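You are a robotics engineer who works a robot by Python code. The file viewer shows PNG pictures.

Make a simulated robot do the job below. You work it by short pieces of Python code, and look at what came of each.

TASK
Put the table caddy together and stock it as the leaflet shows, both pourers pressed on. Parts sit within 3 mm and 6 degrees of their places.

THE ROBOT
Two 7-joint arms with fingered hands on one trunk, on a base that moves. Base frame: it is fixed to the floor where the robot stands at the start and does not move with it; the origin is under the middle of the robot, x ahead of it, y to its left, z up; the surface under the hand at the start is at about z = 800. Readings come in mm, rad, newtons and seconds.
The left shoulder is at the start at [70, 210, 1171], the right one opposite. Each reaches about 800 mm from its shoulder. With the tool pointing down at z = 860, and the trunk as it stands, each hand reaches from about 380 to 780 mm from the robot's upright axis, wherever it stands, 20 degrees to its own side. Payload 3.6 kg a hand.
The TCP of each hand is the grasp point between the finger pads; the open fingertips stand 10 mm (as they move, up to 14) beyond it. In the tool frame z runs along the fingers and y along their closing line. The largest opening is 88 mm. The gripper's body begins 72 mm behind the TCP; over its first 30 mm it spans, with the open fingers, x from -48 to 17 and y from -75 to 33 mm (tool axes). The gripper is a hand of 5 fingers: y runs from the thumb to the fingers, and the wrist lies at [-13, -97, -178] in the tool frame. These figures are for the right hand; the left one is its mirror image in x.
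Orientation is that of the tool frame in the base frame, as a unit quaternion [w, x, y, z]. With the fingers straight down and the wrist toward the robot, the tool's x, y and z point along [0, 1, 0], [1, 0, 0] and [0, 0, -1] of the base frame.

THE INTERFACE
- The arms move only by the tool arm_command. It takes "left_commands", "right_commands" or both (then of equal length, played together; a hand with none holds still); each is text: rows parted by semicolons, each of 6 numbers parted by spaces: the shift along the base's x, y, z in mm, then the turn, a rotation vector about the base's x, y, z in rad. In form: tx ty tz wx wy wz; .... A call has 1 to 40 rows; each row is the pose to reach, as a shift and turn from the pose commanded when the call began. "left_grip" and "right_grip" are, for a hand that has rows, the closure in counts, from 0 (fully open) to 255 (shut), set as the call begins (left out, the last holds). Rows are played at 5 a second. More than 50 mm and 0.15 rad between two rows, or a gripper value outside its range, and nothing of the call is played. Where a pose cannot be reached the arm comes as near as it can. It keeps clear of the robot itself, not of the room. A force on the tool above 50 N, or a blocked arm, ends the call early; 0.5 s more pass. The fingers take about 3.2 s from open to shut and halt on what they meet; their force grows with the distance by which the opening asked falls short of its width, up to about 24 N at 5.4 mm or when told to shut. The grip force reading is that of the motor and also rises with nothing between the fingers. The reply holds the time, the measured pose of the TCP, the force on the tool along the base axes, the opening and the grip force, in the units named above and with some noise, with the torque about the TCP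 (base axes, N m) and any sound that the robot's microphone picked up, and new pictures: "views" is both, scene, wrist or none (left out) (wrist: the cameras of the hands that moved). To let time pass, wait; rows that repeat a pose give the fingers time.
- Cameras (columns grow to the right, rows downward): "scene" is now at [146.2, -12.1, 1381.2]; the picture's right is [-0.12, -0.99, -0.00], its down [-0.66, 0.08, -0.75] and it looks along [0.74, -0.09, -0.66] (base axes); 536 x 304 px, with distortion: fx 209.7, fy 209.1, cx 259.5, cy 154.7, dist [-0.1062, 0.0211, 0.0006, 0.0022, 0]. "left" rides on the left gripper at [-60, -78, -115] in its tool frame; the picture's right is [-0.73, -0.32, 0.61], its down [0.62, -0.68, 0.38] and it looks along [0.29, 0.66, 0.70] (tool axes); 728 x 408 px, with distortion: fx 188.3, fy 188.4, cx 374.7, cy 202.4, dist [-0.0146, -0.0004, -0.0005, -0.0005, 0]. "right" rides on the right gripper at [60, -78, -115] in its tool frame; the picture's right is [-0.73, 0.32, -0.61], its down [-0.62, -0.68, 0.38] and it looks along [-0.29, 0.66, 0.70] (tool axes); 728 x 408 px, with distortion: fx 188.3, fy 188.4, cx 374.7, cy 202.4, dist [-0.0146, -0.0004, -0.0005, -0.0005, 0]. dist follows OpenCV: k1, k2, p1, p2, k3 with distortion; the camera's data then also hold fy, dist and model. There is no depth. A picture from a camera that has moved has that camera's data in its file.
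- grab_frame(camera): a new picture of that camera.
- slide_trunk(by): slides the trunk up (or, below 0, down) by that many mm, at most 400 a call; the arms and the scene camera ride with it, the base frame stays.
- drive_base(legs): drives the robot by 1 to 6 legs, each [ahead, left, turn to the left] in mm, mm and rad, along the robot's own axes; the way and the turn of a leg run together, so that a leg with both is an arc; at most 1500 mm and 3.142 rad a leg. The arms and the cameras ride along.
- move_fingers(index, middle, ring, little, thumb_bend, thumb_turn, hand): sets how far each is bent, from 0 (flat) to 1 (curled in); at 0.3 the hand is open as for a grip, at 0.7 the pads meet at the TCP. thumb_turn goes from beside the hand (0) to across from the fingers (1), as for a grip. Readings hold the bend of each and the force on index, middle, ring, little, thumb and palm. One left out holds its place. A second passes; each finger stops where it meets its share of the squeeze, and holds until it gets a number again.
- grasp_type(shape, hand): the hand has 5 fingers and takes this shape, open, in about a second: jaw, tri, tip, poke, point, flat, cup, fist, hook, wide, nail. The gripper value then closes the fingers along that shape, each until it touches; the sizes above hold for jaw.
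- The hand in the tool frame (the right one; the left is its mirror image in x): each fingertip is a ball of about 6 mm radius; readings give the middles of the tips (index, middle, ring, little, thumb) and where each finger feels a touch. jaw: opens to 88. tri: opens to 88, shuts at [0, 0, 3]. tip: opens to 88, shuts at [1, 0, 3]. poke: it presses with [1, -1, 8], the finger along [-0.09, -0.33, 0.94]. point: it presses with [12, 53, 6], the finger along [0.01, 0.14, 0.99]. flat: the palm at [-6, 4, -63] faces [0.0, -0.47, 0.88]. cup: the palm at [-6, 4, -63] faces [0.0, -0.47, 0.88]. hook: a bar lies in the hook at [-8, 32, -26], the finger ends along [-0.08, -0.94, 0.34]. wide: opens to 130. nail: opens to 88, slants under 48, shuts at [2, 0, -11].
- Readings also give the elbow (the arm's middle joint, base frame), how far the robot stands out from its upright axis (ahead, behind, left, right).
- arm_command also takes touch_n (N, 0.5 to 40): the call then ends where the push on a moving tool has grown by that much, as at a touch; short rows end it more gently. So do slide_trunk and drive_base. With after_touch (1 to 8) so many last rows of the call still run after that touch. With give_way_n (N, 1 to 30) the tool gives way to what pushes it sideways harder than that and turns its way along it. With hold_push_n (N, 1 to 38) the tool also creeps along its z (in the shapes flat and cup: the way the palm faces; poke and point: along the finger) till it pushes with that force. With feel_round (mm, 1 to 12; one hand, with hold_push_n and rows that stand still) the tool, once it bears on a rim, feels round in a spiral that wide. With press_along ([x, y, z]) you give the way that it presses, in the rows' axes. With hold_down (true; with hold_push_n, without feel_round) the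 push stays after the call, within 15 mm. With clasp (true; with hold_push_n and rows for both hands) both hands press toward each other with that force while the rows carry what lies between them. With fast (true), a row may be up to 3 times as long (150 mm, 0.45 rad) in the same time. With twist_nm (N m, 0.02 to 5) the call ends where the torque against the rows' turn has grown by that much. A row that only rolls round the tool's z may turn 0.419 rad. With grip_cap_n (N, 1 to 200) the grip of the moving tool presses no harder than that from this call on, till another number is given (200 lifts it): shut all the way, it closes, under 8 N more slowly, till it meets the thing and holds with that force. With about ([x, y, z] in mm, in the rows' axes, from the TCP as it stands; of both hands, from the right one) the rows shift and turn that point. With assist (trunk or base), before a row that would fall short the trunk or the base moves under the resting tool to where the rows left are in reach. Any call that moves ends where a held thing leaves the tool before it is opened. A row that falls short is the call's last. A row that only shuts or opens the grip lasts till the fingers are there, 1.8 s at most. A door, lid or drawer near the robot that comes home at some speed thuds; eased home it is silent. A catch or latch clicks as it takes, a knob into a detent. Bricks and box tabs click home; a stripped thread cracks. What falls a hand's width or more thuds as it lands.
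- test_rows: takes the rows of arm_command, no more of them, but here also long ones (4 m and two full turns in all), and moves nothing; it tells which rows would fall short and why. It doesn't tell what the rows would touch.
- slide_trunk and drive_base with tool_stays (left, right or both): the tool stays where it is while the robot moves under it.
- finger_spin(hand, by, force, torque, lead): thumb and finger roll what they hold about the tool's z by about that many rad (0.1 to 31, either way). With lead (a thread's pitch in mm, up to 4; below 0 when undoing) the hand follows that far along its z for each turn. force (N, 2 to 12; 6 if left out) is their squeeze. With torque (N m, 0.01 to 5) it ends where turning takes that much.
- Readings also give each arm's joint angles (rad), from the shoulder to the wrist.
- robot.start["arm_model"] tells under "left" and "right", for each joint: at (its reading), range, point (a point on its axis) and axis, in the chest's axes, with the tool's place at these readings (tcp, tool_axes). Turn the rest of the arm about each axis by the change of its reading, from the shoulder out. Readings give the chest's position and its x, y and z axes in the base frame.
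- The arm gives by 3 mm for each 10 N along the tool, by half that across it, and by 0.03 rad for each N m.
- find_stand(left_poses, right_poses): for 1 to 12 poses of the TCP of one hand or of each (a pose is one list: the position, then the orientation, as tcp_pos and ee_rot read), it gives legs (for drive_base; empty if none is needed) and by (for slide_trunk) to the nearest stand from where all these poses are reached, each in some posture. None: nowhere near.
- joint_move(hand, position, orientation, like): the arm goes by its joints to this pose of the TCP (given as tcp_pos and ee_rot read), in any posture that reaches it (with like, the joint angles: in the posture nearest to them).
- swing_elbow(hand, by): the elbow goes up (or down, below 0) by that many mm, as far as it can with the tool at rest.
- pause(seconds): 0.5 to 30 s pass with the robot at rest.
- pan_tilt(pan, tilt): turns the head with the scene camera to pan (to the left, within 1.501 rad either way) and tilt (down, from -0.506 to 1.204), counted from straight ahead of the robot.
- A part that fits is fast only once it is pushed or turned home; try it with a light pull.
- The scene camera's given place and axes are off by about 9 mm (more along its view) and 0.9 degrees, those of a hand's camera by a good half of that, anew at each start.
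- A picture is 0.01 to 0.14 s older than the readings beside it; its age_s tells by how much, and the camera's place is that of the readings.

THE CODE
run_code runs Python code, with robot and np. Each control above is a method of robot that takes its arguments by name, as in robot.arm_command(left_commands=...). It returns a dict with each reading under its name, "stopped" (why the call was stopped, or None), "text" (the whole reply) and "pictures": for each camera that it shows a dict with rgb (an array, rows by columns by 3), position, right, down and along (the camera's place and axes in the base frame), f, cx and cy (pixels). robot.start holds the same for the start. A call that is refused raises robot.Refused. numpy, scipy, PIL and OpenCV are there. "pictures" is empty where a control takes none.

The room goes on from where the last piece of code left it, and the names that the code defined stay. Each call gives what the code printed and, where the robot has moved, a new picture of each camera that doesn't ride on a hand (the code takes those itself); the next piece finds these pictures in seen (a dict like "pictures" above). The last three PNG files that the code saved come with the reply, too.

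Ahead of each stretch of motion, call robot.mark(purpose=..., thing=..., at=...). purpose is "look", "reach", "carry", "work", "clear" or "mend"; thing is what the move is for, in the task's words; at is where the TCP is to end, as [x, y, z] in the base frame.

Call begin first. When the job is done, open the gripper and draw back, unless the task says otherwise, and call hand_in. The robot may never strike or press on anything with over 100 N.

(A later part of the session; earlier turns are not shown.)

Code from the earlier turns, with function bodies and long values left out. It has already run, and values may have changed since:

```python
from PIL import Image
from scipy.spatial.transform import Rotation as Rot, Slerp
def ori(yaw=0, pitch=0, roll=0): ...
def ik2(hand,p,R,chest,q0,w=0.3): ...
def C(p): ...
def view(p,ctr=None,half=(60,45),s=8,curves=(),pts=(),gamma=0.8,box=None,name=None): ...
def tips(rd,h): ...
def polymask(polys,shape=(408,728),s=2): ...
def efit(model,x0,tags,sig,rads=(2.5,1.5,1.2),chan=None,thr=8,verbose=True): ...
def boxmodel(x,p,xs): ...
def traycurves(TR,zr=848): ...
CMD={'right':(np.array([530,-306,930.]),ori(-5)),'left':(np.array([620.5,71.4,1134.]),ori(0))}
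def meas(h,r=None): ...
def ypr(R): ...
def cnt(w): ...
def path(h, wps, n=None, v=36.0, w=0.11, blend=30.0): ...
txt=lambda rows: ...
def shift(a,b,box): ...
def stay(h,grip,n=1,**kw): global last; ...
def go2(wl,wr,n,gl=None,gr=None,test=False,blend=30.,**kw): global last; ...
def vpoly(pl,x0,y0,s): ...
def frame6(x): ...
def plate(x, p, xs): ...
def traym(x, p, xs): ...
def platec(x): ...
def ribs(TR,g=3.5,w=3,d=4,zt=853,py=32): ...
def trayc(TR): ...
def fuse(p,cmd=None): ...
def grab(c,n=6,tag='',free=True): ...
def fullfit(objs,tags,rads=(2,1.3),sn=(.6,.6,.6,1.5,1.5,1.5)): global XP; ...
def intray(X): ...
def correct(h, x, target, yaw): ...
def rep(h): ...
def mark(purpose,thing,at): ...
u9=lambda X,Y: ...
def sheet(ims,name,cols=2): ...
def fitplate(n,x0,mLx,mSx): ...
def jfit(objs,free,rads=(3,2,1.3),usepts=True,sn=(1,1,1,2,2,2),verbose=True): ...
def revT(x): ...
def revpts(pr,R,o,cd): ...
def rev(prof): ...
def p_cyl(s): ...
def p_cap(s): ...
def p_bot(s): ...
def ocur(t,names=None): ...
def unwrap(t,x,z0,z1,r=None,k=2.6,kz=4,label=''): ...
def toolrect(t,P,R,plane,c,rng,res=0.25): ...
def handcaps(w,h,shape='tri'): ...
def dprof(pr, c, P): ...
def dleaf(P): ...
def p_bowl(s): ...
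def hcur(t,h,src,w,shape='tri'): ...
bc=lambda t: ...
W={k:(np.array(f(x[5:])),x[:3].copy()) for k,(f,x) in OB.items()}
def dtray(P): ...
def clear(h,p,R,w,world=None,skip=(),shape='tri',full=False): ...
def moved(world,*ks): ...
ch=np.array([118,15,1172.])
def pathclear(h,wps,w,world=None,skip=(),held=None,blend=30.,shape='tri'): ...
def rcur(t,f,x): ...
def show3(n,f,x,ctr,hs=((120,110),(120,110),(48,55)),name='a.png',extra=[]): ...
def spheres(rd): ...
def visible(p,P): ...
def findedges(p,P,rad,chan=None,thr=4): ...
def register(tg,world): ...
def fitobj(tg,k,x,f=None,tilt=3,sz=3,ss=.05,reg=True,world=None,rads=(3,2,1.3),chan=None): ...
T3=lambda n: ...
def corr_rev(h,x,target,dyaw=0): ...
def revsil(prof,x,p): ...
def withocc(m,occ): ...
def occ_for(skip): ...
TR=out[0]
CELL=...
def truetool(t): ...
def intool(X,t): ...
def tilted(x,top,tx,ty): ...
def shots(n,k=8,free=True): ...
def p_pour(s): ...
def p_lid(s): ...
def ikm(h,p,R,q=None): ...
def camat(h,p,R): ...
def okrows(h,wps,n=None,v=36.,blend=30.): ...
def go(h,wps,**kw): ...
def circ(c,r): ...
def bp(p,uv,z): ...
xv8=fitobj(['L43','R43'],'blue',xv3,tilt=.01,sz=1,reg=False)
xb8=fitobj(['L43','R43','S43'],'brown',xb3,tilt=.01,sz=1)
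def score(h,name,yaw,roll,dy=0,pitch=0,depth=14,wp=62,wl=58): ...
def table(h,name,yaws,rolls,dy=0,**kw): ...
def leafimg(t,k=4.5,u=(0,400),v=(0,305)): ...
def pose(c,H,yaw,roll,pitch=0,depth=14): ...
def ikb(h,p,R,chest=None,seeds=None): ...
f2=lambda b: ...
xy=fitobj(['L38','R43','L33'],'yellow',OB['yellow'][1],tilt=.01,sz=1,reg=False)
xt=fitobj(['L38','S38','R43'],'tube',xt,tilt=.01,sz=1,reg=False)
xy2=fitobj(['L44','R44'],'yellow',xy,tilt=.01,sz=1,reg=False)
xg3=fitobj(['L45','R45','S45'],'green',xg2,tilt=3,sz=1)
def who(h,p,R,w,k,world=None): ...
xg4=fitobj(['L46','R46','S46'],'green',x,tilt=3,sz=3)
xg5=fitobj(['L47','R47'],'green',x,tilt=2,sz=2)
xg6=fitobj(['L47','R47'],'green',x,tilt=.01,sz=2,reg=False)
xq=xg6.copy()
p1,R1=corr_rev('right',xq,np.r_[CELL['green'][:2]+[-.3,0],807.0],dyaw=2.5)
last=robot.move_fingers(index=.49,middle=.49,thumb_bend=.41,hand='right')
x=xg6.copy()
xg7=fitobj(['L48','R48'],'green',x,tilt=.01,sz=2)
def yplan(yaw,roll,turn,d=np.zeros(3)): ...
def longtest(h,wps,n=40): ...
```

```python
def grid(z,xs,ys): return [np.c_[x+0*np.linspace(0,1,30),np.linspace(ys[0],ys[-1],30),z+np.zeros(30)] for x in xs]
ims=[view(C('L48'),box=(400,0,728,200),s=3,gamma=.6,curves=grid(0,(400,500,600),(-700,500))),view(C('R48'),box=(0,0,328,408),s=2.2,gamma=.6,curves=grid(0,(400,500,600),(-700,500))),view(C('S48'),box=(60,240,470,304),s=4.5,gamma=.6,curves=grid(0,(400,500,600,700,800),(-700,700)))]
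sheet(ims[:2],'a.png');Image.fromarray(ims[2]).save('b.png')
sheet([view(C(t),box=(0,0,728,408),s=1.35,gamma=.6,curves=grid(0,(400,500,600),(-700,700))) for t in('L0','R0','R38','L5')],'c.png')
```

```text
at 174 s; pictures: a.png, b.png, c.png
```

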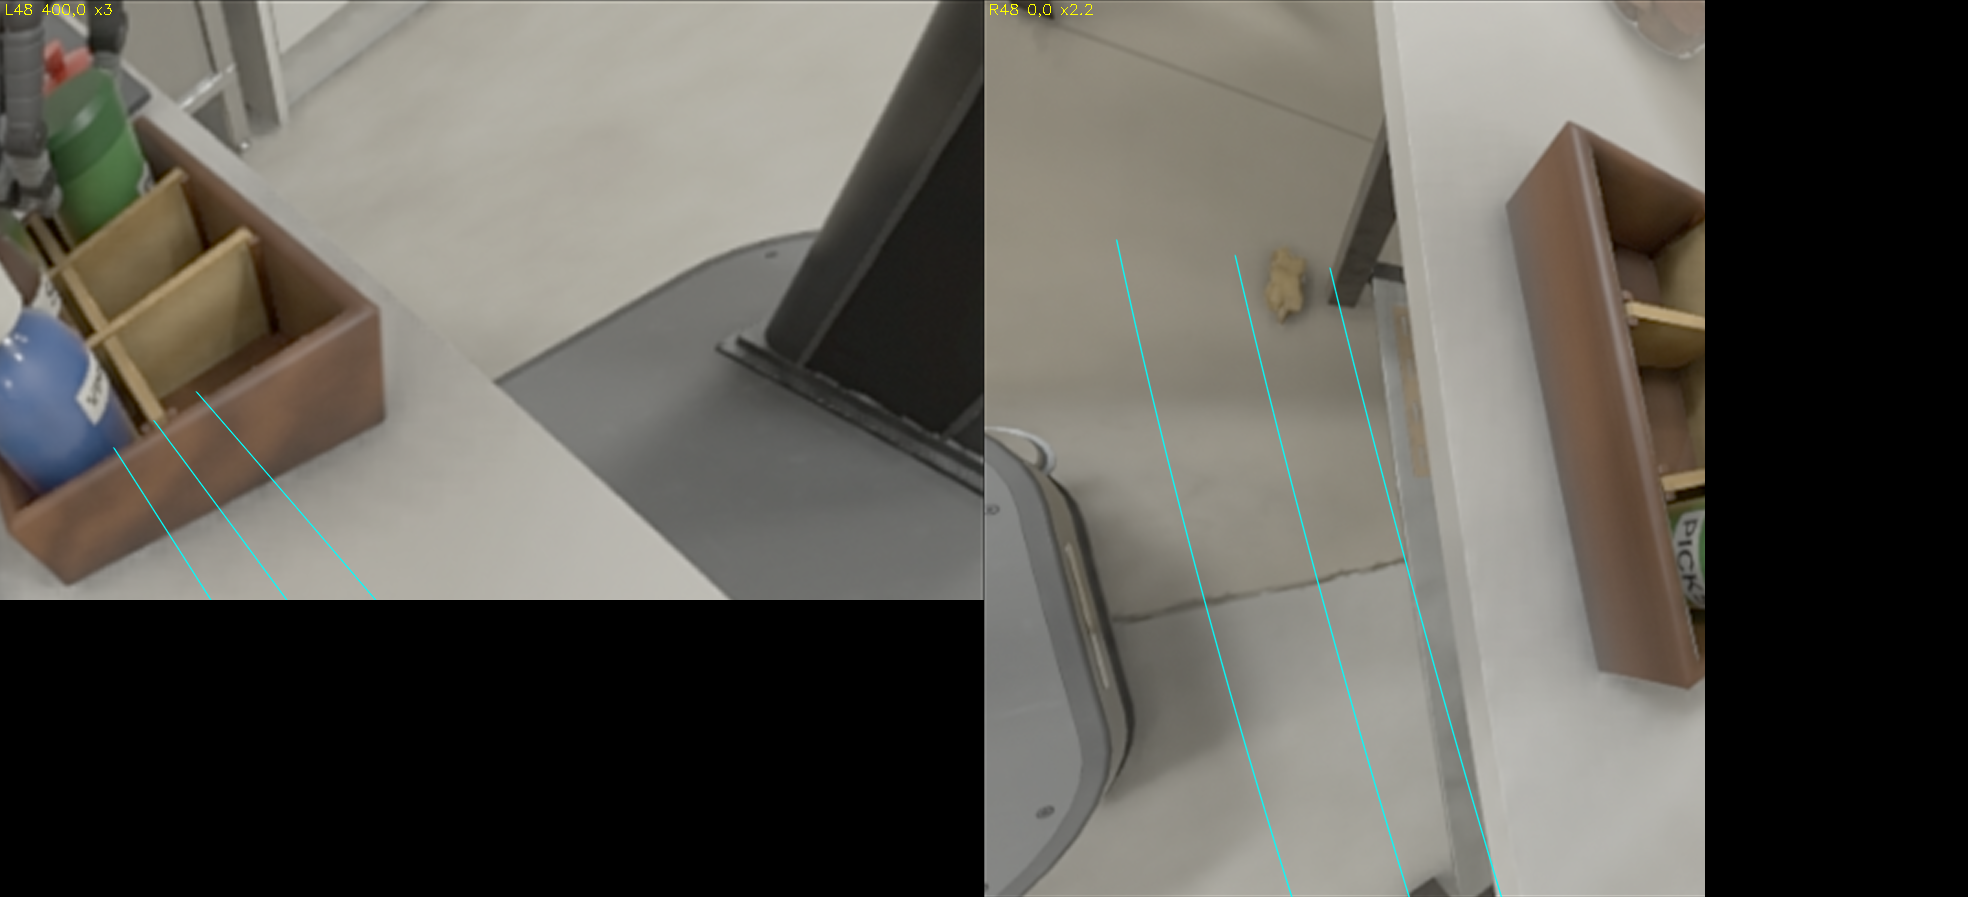

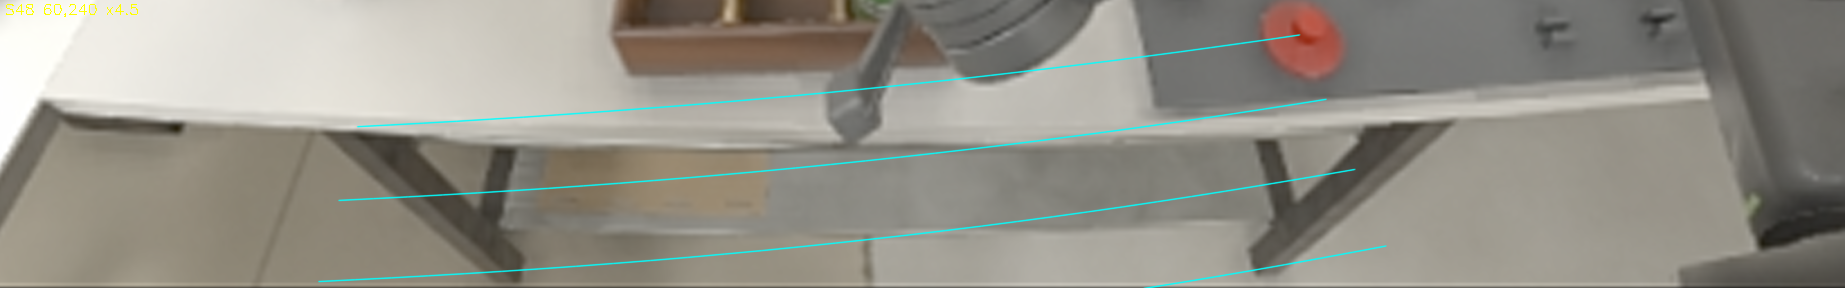

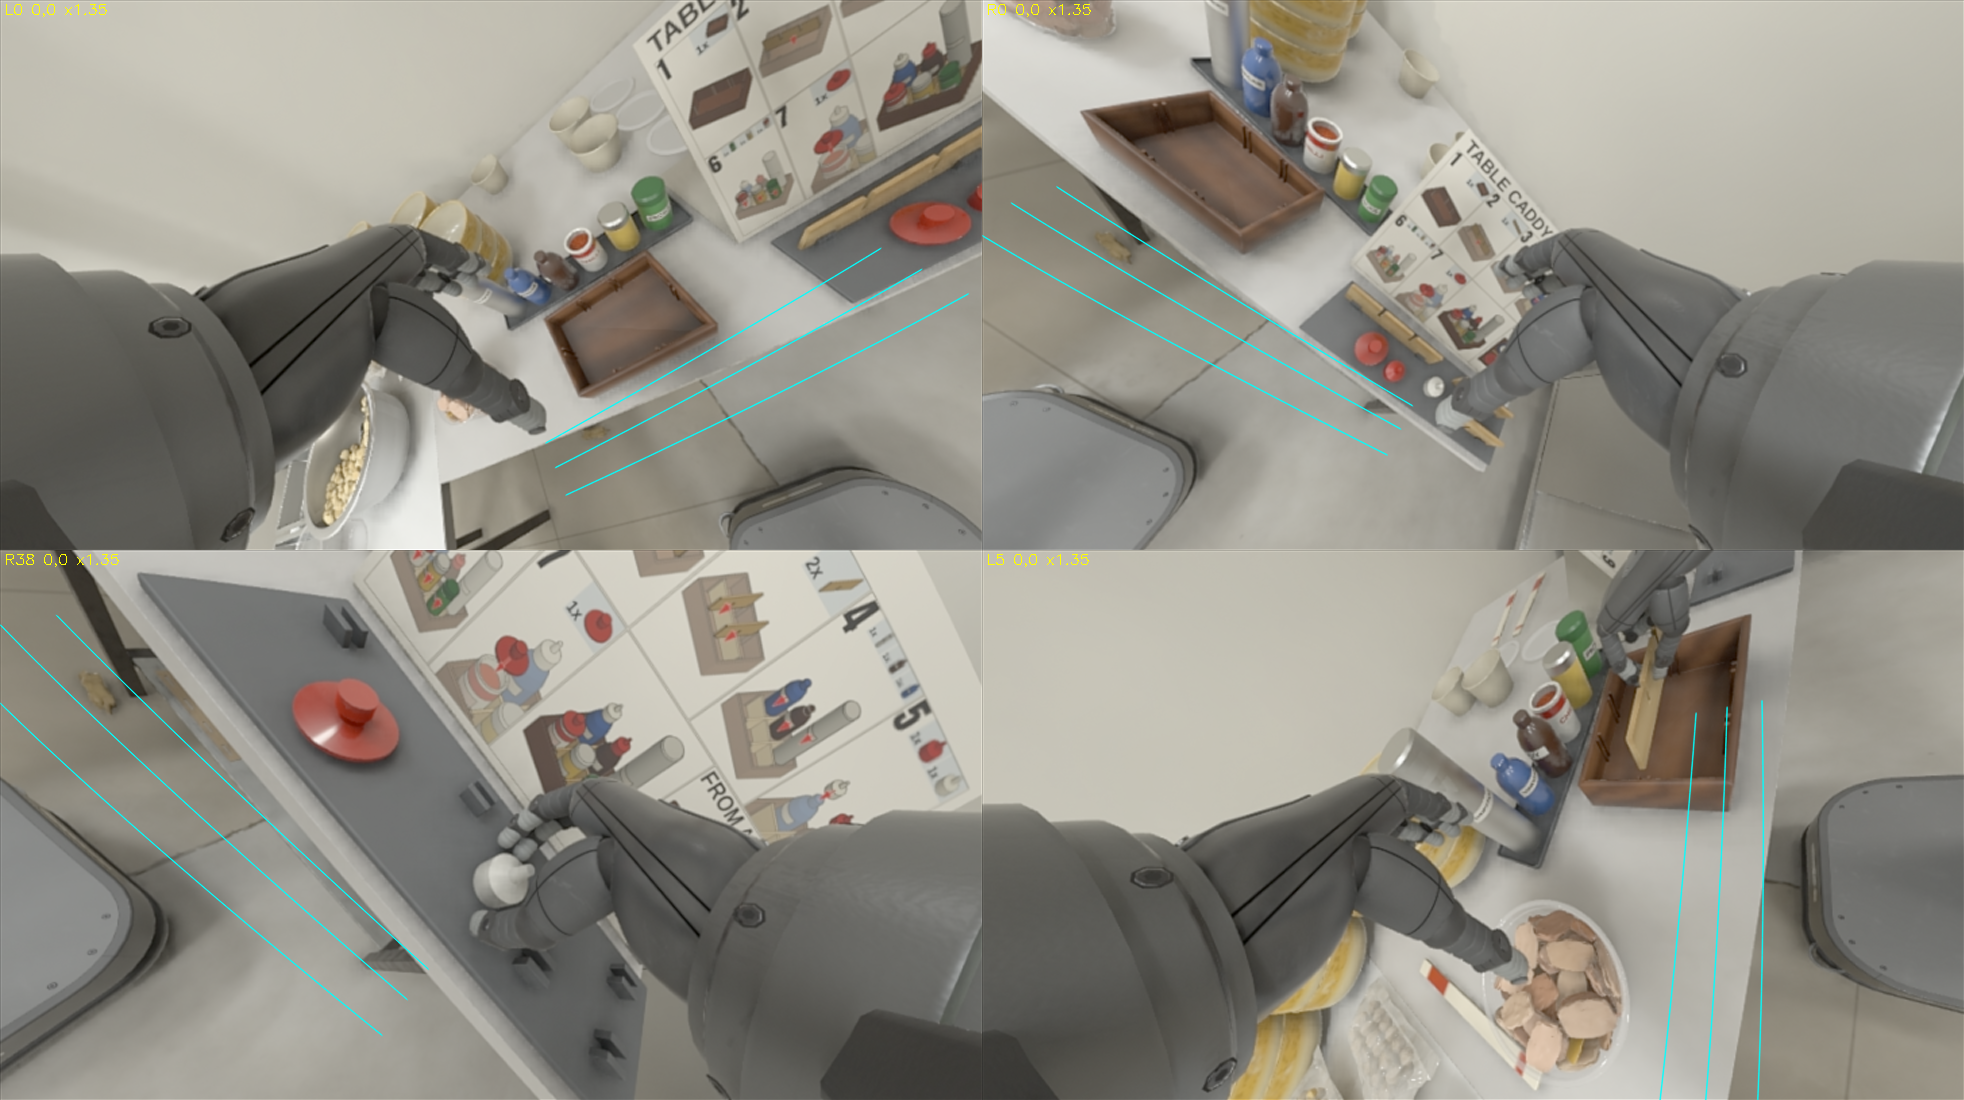

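```python
p0=CMD['right'][0];Rl=ori(55)
wps=[(p0+[-.5,0,36],None),(p0+[-22,-35,42],None),([490,-150,915],ori(48,0,-6)),([428,-254,880],Rl)]
print(pathclear('right',wps,48,blend=14))
mark('clear','green picks jar',wps[-1][0])
go('right',wps,v=32,blend=14)
shots(49)
xg8=fitobj(['L49','R49','S49'],'green',xg7,tilt=.01,sz=2)
xt8=fitobj(['L49','R49','S49'],'tube',xt,tilt=.01,sz=1,reg=False)
xb9=fitobj(['L49','R49','S49'],'brown',xb8,tilt=.01,sz=1,reg=False)
xv9=fitobj(['L49','R49','S49'],'blue',xv8,tilt=.01,sz=1,reg=False)
print(clear('left',CMD['left'][0]+[55,-40,0],CMD['left'][1],38,full=True),clear('right',CMD['right'][0]+[55,-40,0],Rl,54,full=True))
```

```text
{'tube': 4.1, 'brown': 19.9, 'green': -3.2, 'red': 27.0, 'tray': 24.9}
right stopped: None t 178.2 pos [ 428.8 -253.7  878.4] ypr [55.34  0.29 -0.15] | cmd [ 428. -254.  880.] [55. -0.  0.]
    {'wrist_force': [-0.4, 0.0, 0.4], 'torque': [-0.01, 0.0, -0.01], 'grip_width': 52.7, 'finger_force': 0.1, 'finger forces': [0.0, 0.0, 0.0, 0.0, 0.1, 0.0], 'fingertips': [[4.5, 29.4, 2.8], [-9.3, 29.3, 2.7], [-22.1, -3.4, -54.7], [-31.5, -4.7, -58.8], [-3.9, -38.3, 2.1]], 'joint angles': [1.679, 1.751, -2.166, 2.402, 1.429, -0.642, -0.4], 'elbow': [155.8, -501.3, 1157.1]}
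    {'chest position': [117.7, 14.4, 1176.3]}
{'L49': [-1.1, 0.1, -1.2, -0.3, -0.3, -0.2], 'R49': [-0.0, -0.0, -0.8, 3.2, 0.7, 0.1], 'S49': [-0.2, -0.3, 0.0, 0.1, -0.6, 0.1]}
[537.71 -34.5  808.1   -0.    -0.    23.21  91.04  22.93  19.21]
{} {(0, 'L49'): (49, 0.22), (0, 'R49'): (49, 0.22), (0, 'S49'): (45, 0.35)}
off cell [ 0.07 -0.47  3.3 ]
[601.74 -39.1  804.4    0.     0.    24.82 235.67  25.15  35.71]
{} {(0, 'L49'): (38, 0.38), (0, 'R49'): (105, 0.21), (0, 'S49'): (118, 0.15)}
off cell [ 0.26 -1.22 -0.4 ]
[606.56  24.27 806.91  -0.    -0.    25.03 117.59  10.32  73.79  20.41
  91.69 102.98]
{} {(0, 'L49'): (13, 0.03), (0, 'R49'): (9, 0.2), (0, 'S49'): (30, 0.5)}
off cell [ 1.28 -1.38  2.11]
[610.89  89.65 806.41  -0.     0.    25.18 117.81  10.45  75.44  20.36
  92.27 103.84]
{} {(0, 'L49'): (36, 0.25), (0, 'R49'): (20, 0.55), (0, 'S49'): (29, 0.16)}
off cell [1.69 0.44 1.61]
{'bowls': 19.4} {}
at 178 s; pictures: scene
```

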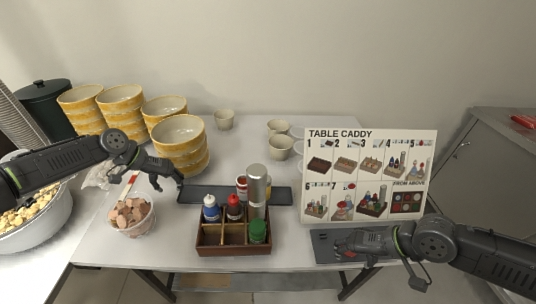

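```python
W['green']=(W['green'][0],xg8[:3].copy())
a,R1=pose(W['yellow'][1],91,-137,10,depth=13)
mark('reach','yellow jar',a)
last=robot.drive_base(legs=[[55,-40,0]],tool_stays='left')
print(last['text'])
def cmdpose(h):
    r=robot.test_rows(**{h+'_commands':'0 0 0 0 0 0'});T=np.array(r[h+' fingertips at the last pose, as now bent (base frame)'])
    return meas(h)[0]+(T-tips(last,h)).mean(0)
for h in CMD: print(h,meas(h)[0],ypr(meas(h)[1]),cmdpose(h))
```

```text
time: 180.8
left_tcp_pos: [674.2, 215.6, 915.2]
left_ee_rot: [0.001, 0.996, 0.092, 0.001]
left_wrist_force: [-0.2, -0.7, -0.3]
left_torque: [0.0, 0.01, 0.01]
left_grip_width: 37.8
left_finger_force: 0.0
left_shape: tri
left_bend: [0.53, 0.53, 0.95, 0.96, 0.53, 1.0]
left_finger forces: [0.1, 0.1, 0.0, 0.1, 0.1, 0.1]
left_fingertips: [[-7.1, 24.8, 3.2], [7.2, 25.1, 3.3], [21.0, -5.8, -47.6], [31.2, -7.2, -51.9], [-0.3, -25.9, 3.6]]
left_joint angles: [1.58, 1.059, -1.84, 1.623, 2.152, -0.922, -1.096]
left_elbow: [412.7, 437.6, 1169.5]
right_tcp_pos: [482.5, -294.4, 878.6]
right_ee_rot: [0.002, 0.298, 0.955, 0.002]
right_wrist_force: [0.1, 0.8, -0.1]
right_torque: [-0.01, -0.01, 0.02]
right_grip_width: 52.7
right_finger_force: 0.1
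right_shape: fingers
right_bend: [0.49, 0.49, 1.0, 1.0, 0.42, 1.0]
right_finger forces: [0.0, 0.1, 0.0, 0.0, 0.1, 0.1]
right_fingertips: [[4.5, 29.4, 2.8], [-9.3, 29.3, 2.7], [-22.1, -3.4, -54.7], [-31.5, -4.7, -58.8], [-3.9, -38.3, 2.1]]
right_joint angles: [1.679, 1.749, -2.166, 2.402, 1.429, -0.641, -0.398]
right_elbow: [211.0, -540.3, 1153.2]
trunk travel left (down, up): [-712.0, 228.0]
robot x, y, heading: [172.0, -23.4, -0.001]
stands out: [560.0, 267.0, 533.0, 586.0]
chest position: [171.6, -26.4, 1175.3]
chest axes: [[1.0, 0.0001, -0.0017], [-0.0001, 1.0, 0.0001], [0.0017, -0.0001, 1.0]]
head pan, tilt: [-0.117, 0.721]
right [ 482.5 -294.4  878.6] [55.34  0.29 -0.15] [ 481.86 -294.08  878.98]
left [674.2 215.6 915.2] [-79.45   0.12   0.1 ] [675.01 214.63 915.1 ]
at 181 s; pictures: scene
```

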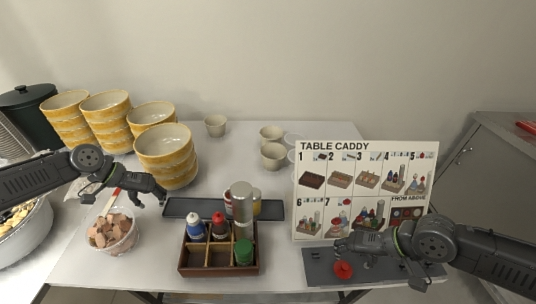

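```python
CMD['right']=(np.array([482.3,-294.2,879.7]),Rl);ch=np.array([172.5,-25.5,1173.])
for yaw,roll,t in((-137,10,180),(-150,10,193),(-125,10,168),(-137,6,180),(-158,12,200)):
    print(yaw,roll,longtest('left',yplan(yaw,roll,t)))
```

```text
-137 10 (4, 'left hand would fall short: row 27, 28, 29 (row 27: joint 4 at its end (1 is at the shoulder); short by 6.0 mm and 0.052 rad; another posture of the arm reaches the last pose; with assist the robot looks for a place from which the rows are in reach)')
-150 10 (4, 'left hand would fall short: row 27, 28, 29 (row 27: joint 4 at its end (1 is at the shoulder); short by 6.0 mm and 0.052 rad; another posture of the arm reaches the last pose; with assist the robot looks for a place from which the rows are in reach)')
-125 10 (4, 'left hand would fall short: row 27, 28, 29 (row 27: joint 4 at its end (1 is at the shoulder); short by 6.0 mm and 0.052 rad; another posture of the arm reaches the last pose; with assist the robot looks for a place from which the rows are in reach)')
-137 6 (4, 'left hand would fall short: row 27, 28, 29 (row 27: joint 4 at its end (1 is at the shoulder); short by 5.0 mm and 0.035 rad; another posture of the arm reaches the last pose; with assist the robot looks for a place from which the rows are in reach)')
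-158 12 (4, 'left hand would fall short: row 8, 9, 10, 11, 12, 13, 14, 15, 16, 27, 28 (row 8: joint 5, 6 at its end (1 is at the shoulder); short by 7.0 mm and 0.035 rad; another posture of the arm reaches the last pose; with assist the robot looks for a place from which the rows are in reach)')
at 181 s; pictures: scene
```

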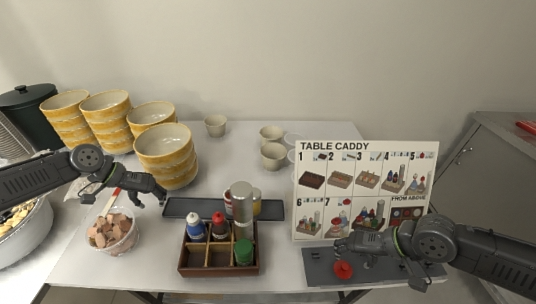

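```python
def yplan(yaw,roll,turn):
    a,R1=pose(W['yellow'][1],91,yaw,roll,depth=13);b,R2=pose(CELL['yellow']+[0,0,3],91,yaw+turn,roll,depth=13)
    o=lambda y:ori(y,0,roll)
    return [([700,70,940],o(-112)),(a+[0,0,42],R1),(a,R1),(a+[0,0,105],R1),([690,15,1035],o(-95)),([635,48,1048],o(-35)),([565,42,1046],o(18)),(b+[-4,2,125],o(yaw+turn-5)),(b+[0,0,60],R2),(b,R2)]
for yaw,roll,t in((-137,10,180),(-150,10,193),(-125,10,168),(-137,7,180)):
    print(yaw,roll,longtest('left',yplan(yaw,roll,t)))
wp=yplan(-137,8,180);print(pathclear('left',wp[:3],60))
def armclear(h,p,R,q0):
    q,e,m=ik2(h,p,R,ch,q0,w=.05);wr=np.array(p)+R.apply([13 if h=='left' else -13,-97,-178]);return q,wr
print(armclear('left',wp[2][0],wp[2][1],last['left_joint angles']))
```

```text
-137 10 (4, 'every row is in reach')
-150 10 (4, 'every row is in reach')
-125 10 (4, 'every row is in reach')
-137 7 (4, 'every row is in reach')
{'yellow': 6.7, 'chilli': 14.2}
(array([ 1.55,  0.03, -2.04,  0.84,  2.59, -1.22, -1.93]), array([ 767.05,    0.15, 1062.66]))
at 181 s; pictures: scene
```

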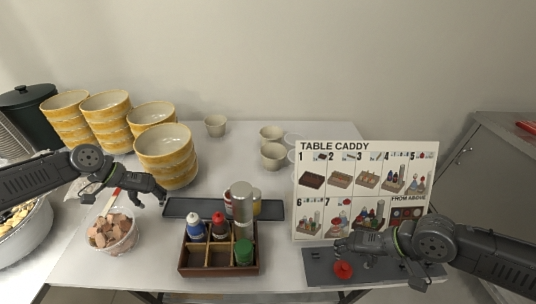

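```python
mark('reach','yellow jar',wp[2][0])
go('left',wp[:2],v=36,grip=cnt(60),grip_cap_n=16)
shots(50)
xy3=fitobj(['L50','R50','S50'],'yellow',xy2,tilt=.01,sz=1,rads=(4,3,2,1.3))
xc2=fitobj(['L50','S50'],'chilli',np.r_[712.7,-7.9,803.5,0,0,24.7,80],tilt=.01,sz=1,ss=1,reg=False)
print(intool(xy3[:3]+[0,0,78+42],'L50'),C('L50')['position'])
sheet([view(C(t),xy[:3]+[0,20,60],hf,900/(2*hf[1]),rcur(t,p_cap,xy3)+rcur(t,p_cyl,xc2)+trayc(TR),gamma=.8) for t,hf in(('L50',(120,100)),('R50',(60,70)))],'a.png')
Image.fromarray(np.vstack([unwrap(t,xy3,20,75,kz=3) for t in('L50','R50')])).save('b.png')
```

```text
left stopped: None t 183.9 pos [703.7 -76.  926.6] ypr [-136.4     0.11    7.91] | cmd [704.22 -74.7  926.58] [-137.   -0.    8.]
    {'wrist_force': [-0.9, 0.5, 0.7], 'torque': [0.01, 0.0, 0.04], 'grip_width': 61.1, 'finger_force': 0.1, 'finger forces': [0.0, 0.0, 0.0, 0.0, 0.0, 0.0], 'fingertips': [[-6.4, 36.0, 2.4], [7.4, 36.6, 2.6], [21.0, -5.8, -47.6], [31.2, -7.2, -51.9], [0.1, -36.6, 3.3]], 'joint angles': [1.478, 0.122, -1.667, 0.939, 2.229, -1.339, -1.735], 'elbow': [545.8, 193.4, 1145.5]}
    {'chest position': [173.1, -27.7, 1177.5]}
{'L50': [0.0, -0.4, 0.7, 0.3, -1.1, -3.5], 'R50': [-0.2, -0.6, 0.6, 2.9, 1.4, -0.3], 'S50': [-0.2, -0.3, 0.2, -0.3, -1.1, -1.1]}
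[704.48 -74.27 803.44   0.    -0.    23.07  91.07  23.25  17.71]
{} {(0, 'L50'): (69, 0.16), (0, 'R50'): (78, 0.2), (0, 'S50'): (28, 0.1)}
off cell [168.92 -93.89  -1.36]
[712.97  -8.5  803.22   0.     0.    25.01  79.94]
{} {(0, 'L50'): (82, 0.16), (0, 'S50'): (36, 0.38)}
off cell [173.46 -91.43  -1.58]
[-1.06 -1.75  2.41] [ 704.77   36.88 1025.36]
scaled a.png 0.9259259259259259
at 184 s; pictures: scene, a.png, b.png
```

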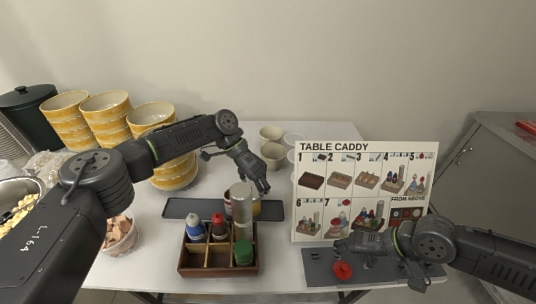

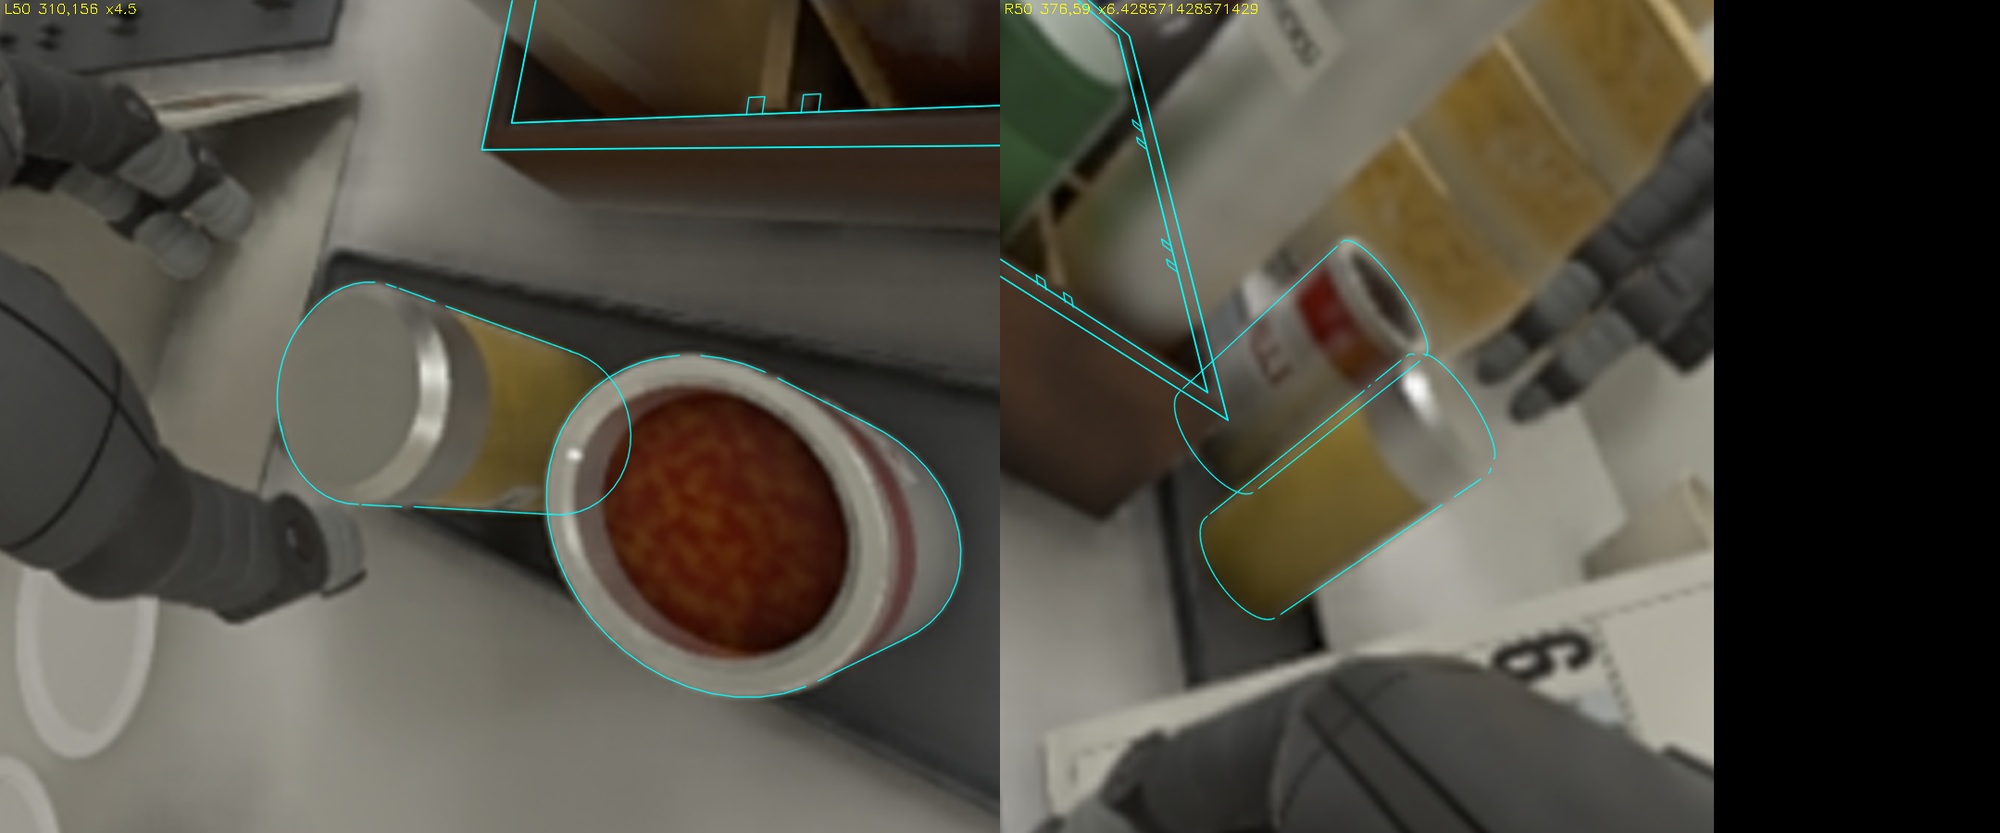

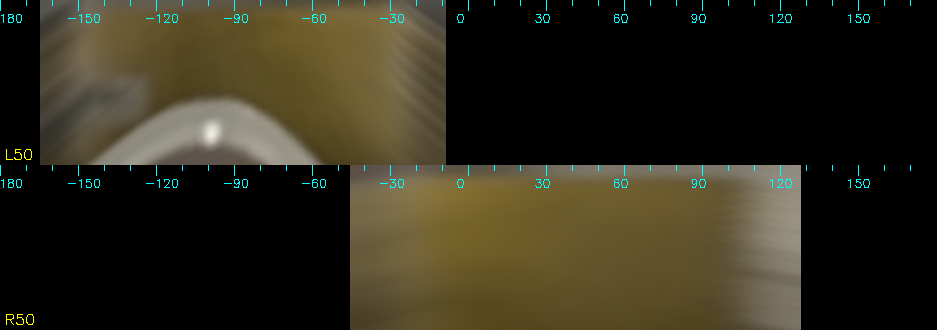

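```python
W['yellow']=(W['yellow'][0],xy3[:3].copy());W['chilli']=(np.array(p_cyl([25.,80.])),xc2[:3].copy())
R1=ori(-139.5,0,8);a=CMD['left'][0]+CMD['left'][1].apply([-.8,-1.2,0])+[0,0,-42]
print(clear('left',a,R1,60,full=True))
go('left',[(a+[0,0,24],R1),(a,None)],n=7,blend=8,touch_n=4)
assert not last['stopped']
stay('left',255,grip_cap_n=16)
shots(51)
xy4=fitobj(['L51','R51'],'yellow',xy3,tilt=2,sz=.7)
W['yellow']=(W['yellow'][0],xy4[:3].copy())
R_,o=revT(xy4);print(intool(o,'L51'),intool(o+R_[:,2]*78,'L51'))
sheet([view(C(t),xy[:3]+[0,10,60],hf,800/(2*hf[1]),rcur(t,p_cap,xy4)+rcur(t,p_cyl,xc2),gamma=.8) for t,hf in(('L51',(100,80)),('R51',(50,55)))],'a.png')
Image.fromarray(np.vstack([unwrap(t,xy4,20,75,kz=3) for t in('L51',)])).save('b.png')
```

```text
{'chilli': 13.7, 'yellow': 6.7}
left stopped: None t 186.2 pos [705.1 -74.6 885.3] ypr [-138.94    0.39    7.74] | cmd [704.56 -73.31 884.47] [-139.5    0.     8. ]
    {'wrist_force': [-0.4, 0.1, 0.1], 'torque': [0.02, 0.01, 0.0], 'grip_width': 61.1, 'finger_force': 0.1, 'finger forces': [0.0, 0.0, 0.0, 0.0, 0.0, 0.0], 'fingertips': [[-6.4, 36.0, 2.4], [7.4, 36.6, 2.6], [21.0, -5.8, -47.6], [31.2, -7.2, -51.9], [0.1, -36.6, 3.3]], 'joint angles': [1.396, 0.072, -1.663, 0.826, 2.19, -1.358, -1.843], 'elbow': [543.0, 177.9, 1123.7]}
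    {'chest position': [173.1, -27.6, 1177.5]}
left stopped: None t 188.2 pos [705.  -74.7 884.8] ypr [-139.05    0.38    7.73] | cmd [704.56 -73.31 884.47] [-139.5    0.     8. ]
    {'wrist_force': [-0.5, -0.2, -0.8], 'mean force': [0.14, -0.22, -0.04], 'torque': [0.01, -0.01, -0.02], 'grip_width': 36.9, 'finger_force': 16.1, 'finger forces': [7.6, 7.7, 0.0, 0.0, 15.8, 0.0], 'fingertips': [[-7.9, 24.1, 2.9], [8.7, 25.0, 2.0], [21.2, -6.1, -52.2], [30.0, -5.9, -55.9], [0.3, -27.7, 2.1]], 'touch': [[-5.9, 21.4, 2.7], [7.5, 22.0, 3.7], None, None, [-0.3, -23.8, 2.4]], 'joint angles': [1.396, 0.072, -1.663, 0.826, 2.19, -1.358, -1.843], 'elbow': [543.5, 177.0, 1120.6]}
    {'chest position': [173.3, -27.7, 1177.5]}
{'L51': [-0.5, -0.7, 0.5, -2.4, -0.6, -4.0], 'R51': [-0.2, -0.5, 0.4, 3.1, 1.3, -0.5]}
[705.09 -73.5  803.26  -0.11   0.04  23.06  91.08  23.26  17.71]
{} {(0, 'L51'): (37, 0.25), (0, 'R51'): (76, 0.19)}
off cell [169.49 -93.08  -1.54]
[-11.03  -1.89  80.38] [-0.54 -1.68  3.09]
at 188 s; pictures: scene, a.png, b.png
```

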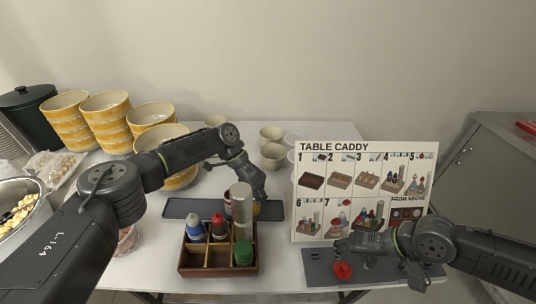

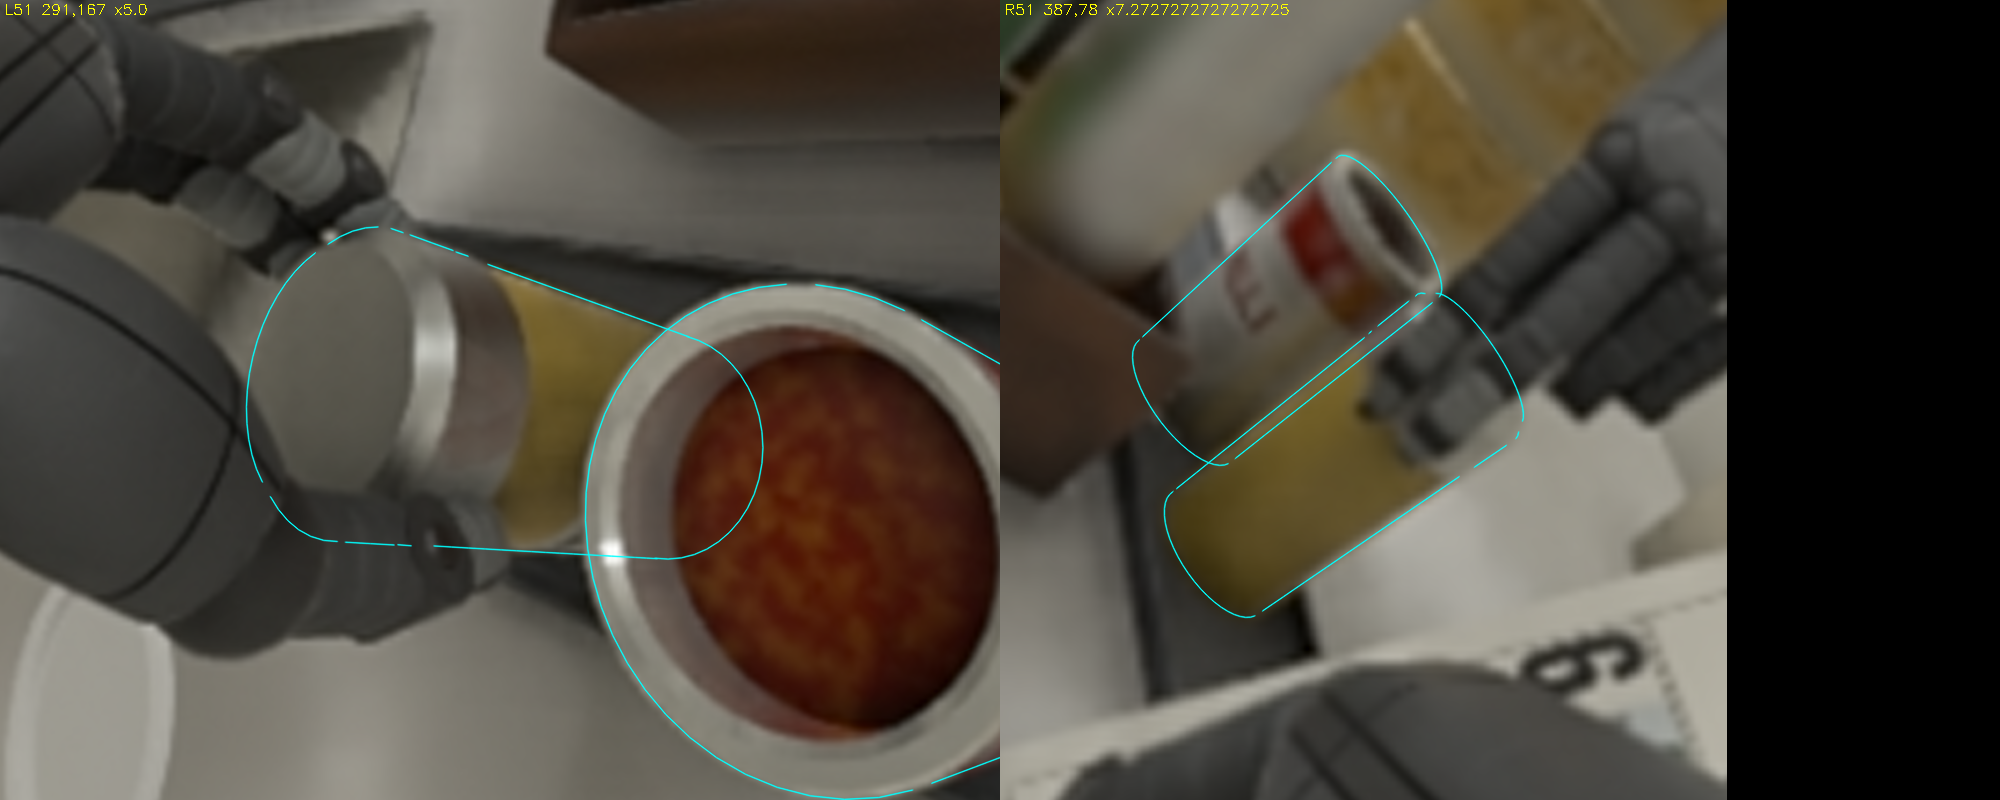

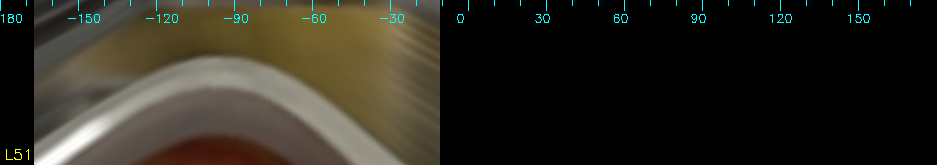

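```python
xq=xy4.copy();xq[3:5]=0
pt,Rt=corr_rev('left',xq,CELL['yellow']+[0,0,60],dyaw=179.5);p0=CMD['left'][0]
o=lambda y:ori(y,0,8)
wps=[(p0+[0,0,105],o(-125)),([688,15,1035],o(-90)),([635,48,1048],o(-35)),([565,42,1046],o(18)),(pt+[-6,2,66],o(36)),(pt,Rt)]
pc=pathclear('left',wps,40,held='yellow');rows,_=path('left',wps,None,40,.125)
print(pt,ypr(Rt),pc,len(rows),np.abs(np.diff(rows[:,5])).max(),rows[-1],okrows('left',wps,n=len(rows)))
assert min(pc.values())>7 and len(rows)<=40 and rows[-1,5]>3
mark('carry','yellow jar',pt-[0,0,57])
go('left',wps,n=len(rows),v=40,w=.125)
shots(52)
x=xy4.copy();x[:3]=CELL['yellow']+[0,0,60];x[3:5]=0
xy5=fitobj(['L52','R52'],'yellow',x,tilt=2,sz=3,rads=(4,3,2,1.3))
W['yellow']=(W['yellow'][0],xy5[:3].copy())
R_,o_=revT(xy5);print(intool(o_,'L52'),intool(o_+R_[:,2]*78,'L52'))
show3(52,p_cap,xy5,CELL['yellow']+[0,0,85],hs=((130,120),(70,70),(48,50)))
Image.fromarray(np.vstack([unwrap(t,xy5,20,60,kz=3) for t in('L52','R52','S52')])).save('b.png')
```

```text
[542.01  29.36 946.01] [40.  0.  8.] {'chilli': 17.4, 'held-chilli': 17.2, 'held-red': 17.3, 'held-white': 24.6, 'held-brown': 17.4, 'held-green': 17.9, 'held-tray': 10.3, 'red': 25.5} 30 0.1238999963477414 [-162.55  102.66   61.54    0.      0.      3.13] (True, 'every row is in reach')
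left stopped: None t 195.0 pos [542.2  28.2 946.1] ypr [40.19  0.29  8.35] | cmd [542.01  29.36 946.01] [40.  0.  8.]
    {'wrist_force': [0.1, -0.3, -1.6], 'torque': [0.0, 0.05, 0.03], 'grip_width': 37.2, 'finger_force': 16.1, 'finger forces': [8.3, 8.5, 0.1, 0.1, 16.0, 0.0], 'fingertips': [[-6.5, 24.8, 2.9], [8.0, 24.4, 2.9], [21.2, -4.0, -54.2], [30.6, -4.8, -58.6], [0.3, -27.7, 2.1]], 'touch': [[-5.3, 20.2, 3.1], [6.5, 22.7, 3.0], None, None, [-0.2, -24.5, 2.0]], 'joint angles': [2.196, -0.03, -2.244, 2.171, 1.606, -1.337, 2.635], 'elbow': [500.6, 152.2, 1341.4]}
    {'chest position': [171.9, -26.9, 1176.5]}
{'L52': [0.8, 0.6, 0.3, -0.6, -4.1, 1.0], 'R52': [-0.0, -0.3, 0.3, 3.2, 1.1, -0.7]}
[539.33  30.2  864.92   1.38   0.43  23.07  91.09  23.27  17.71]
{} {(0, 'L52'): (69, 0.11), (0, 'R52'): (48, 0.38)}
off cell [-2.18  0.51 60.12]
[-9.29 -1.28 80.25] [ 0.3  -1.64  2.84]
at 195 s; pictures: scene, a.png, b.png
```

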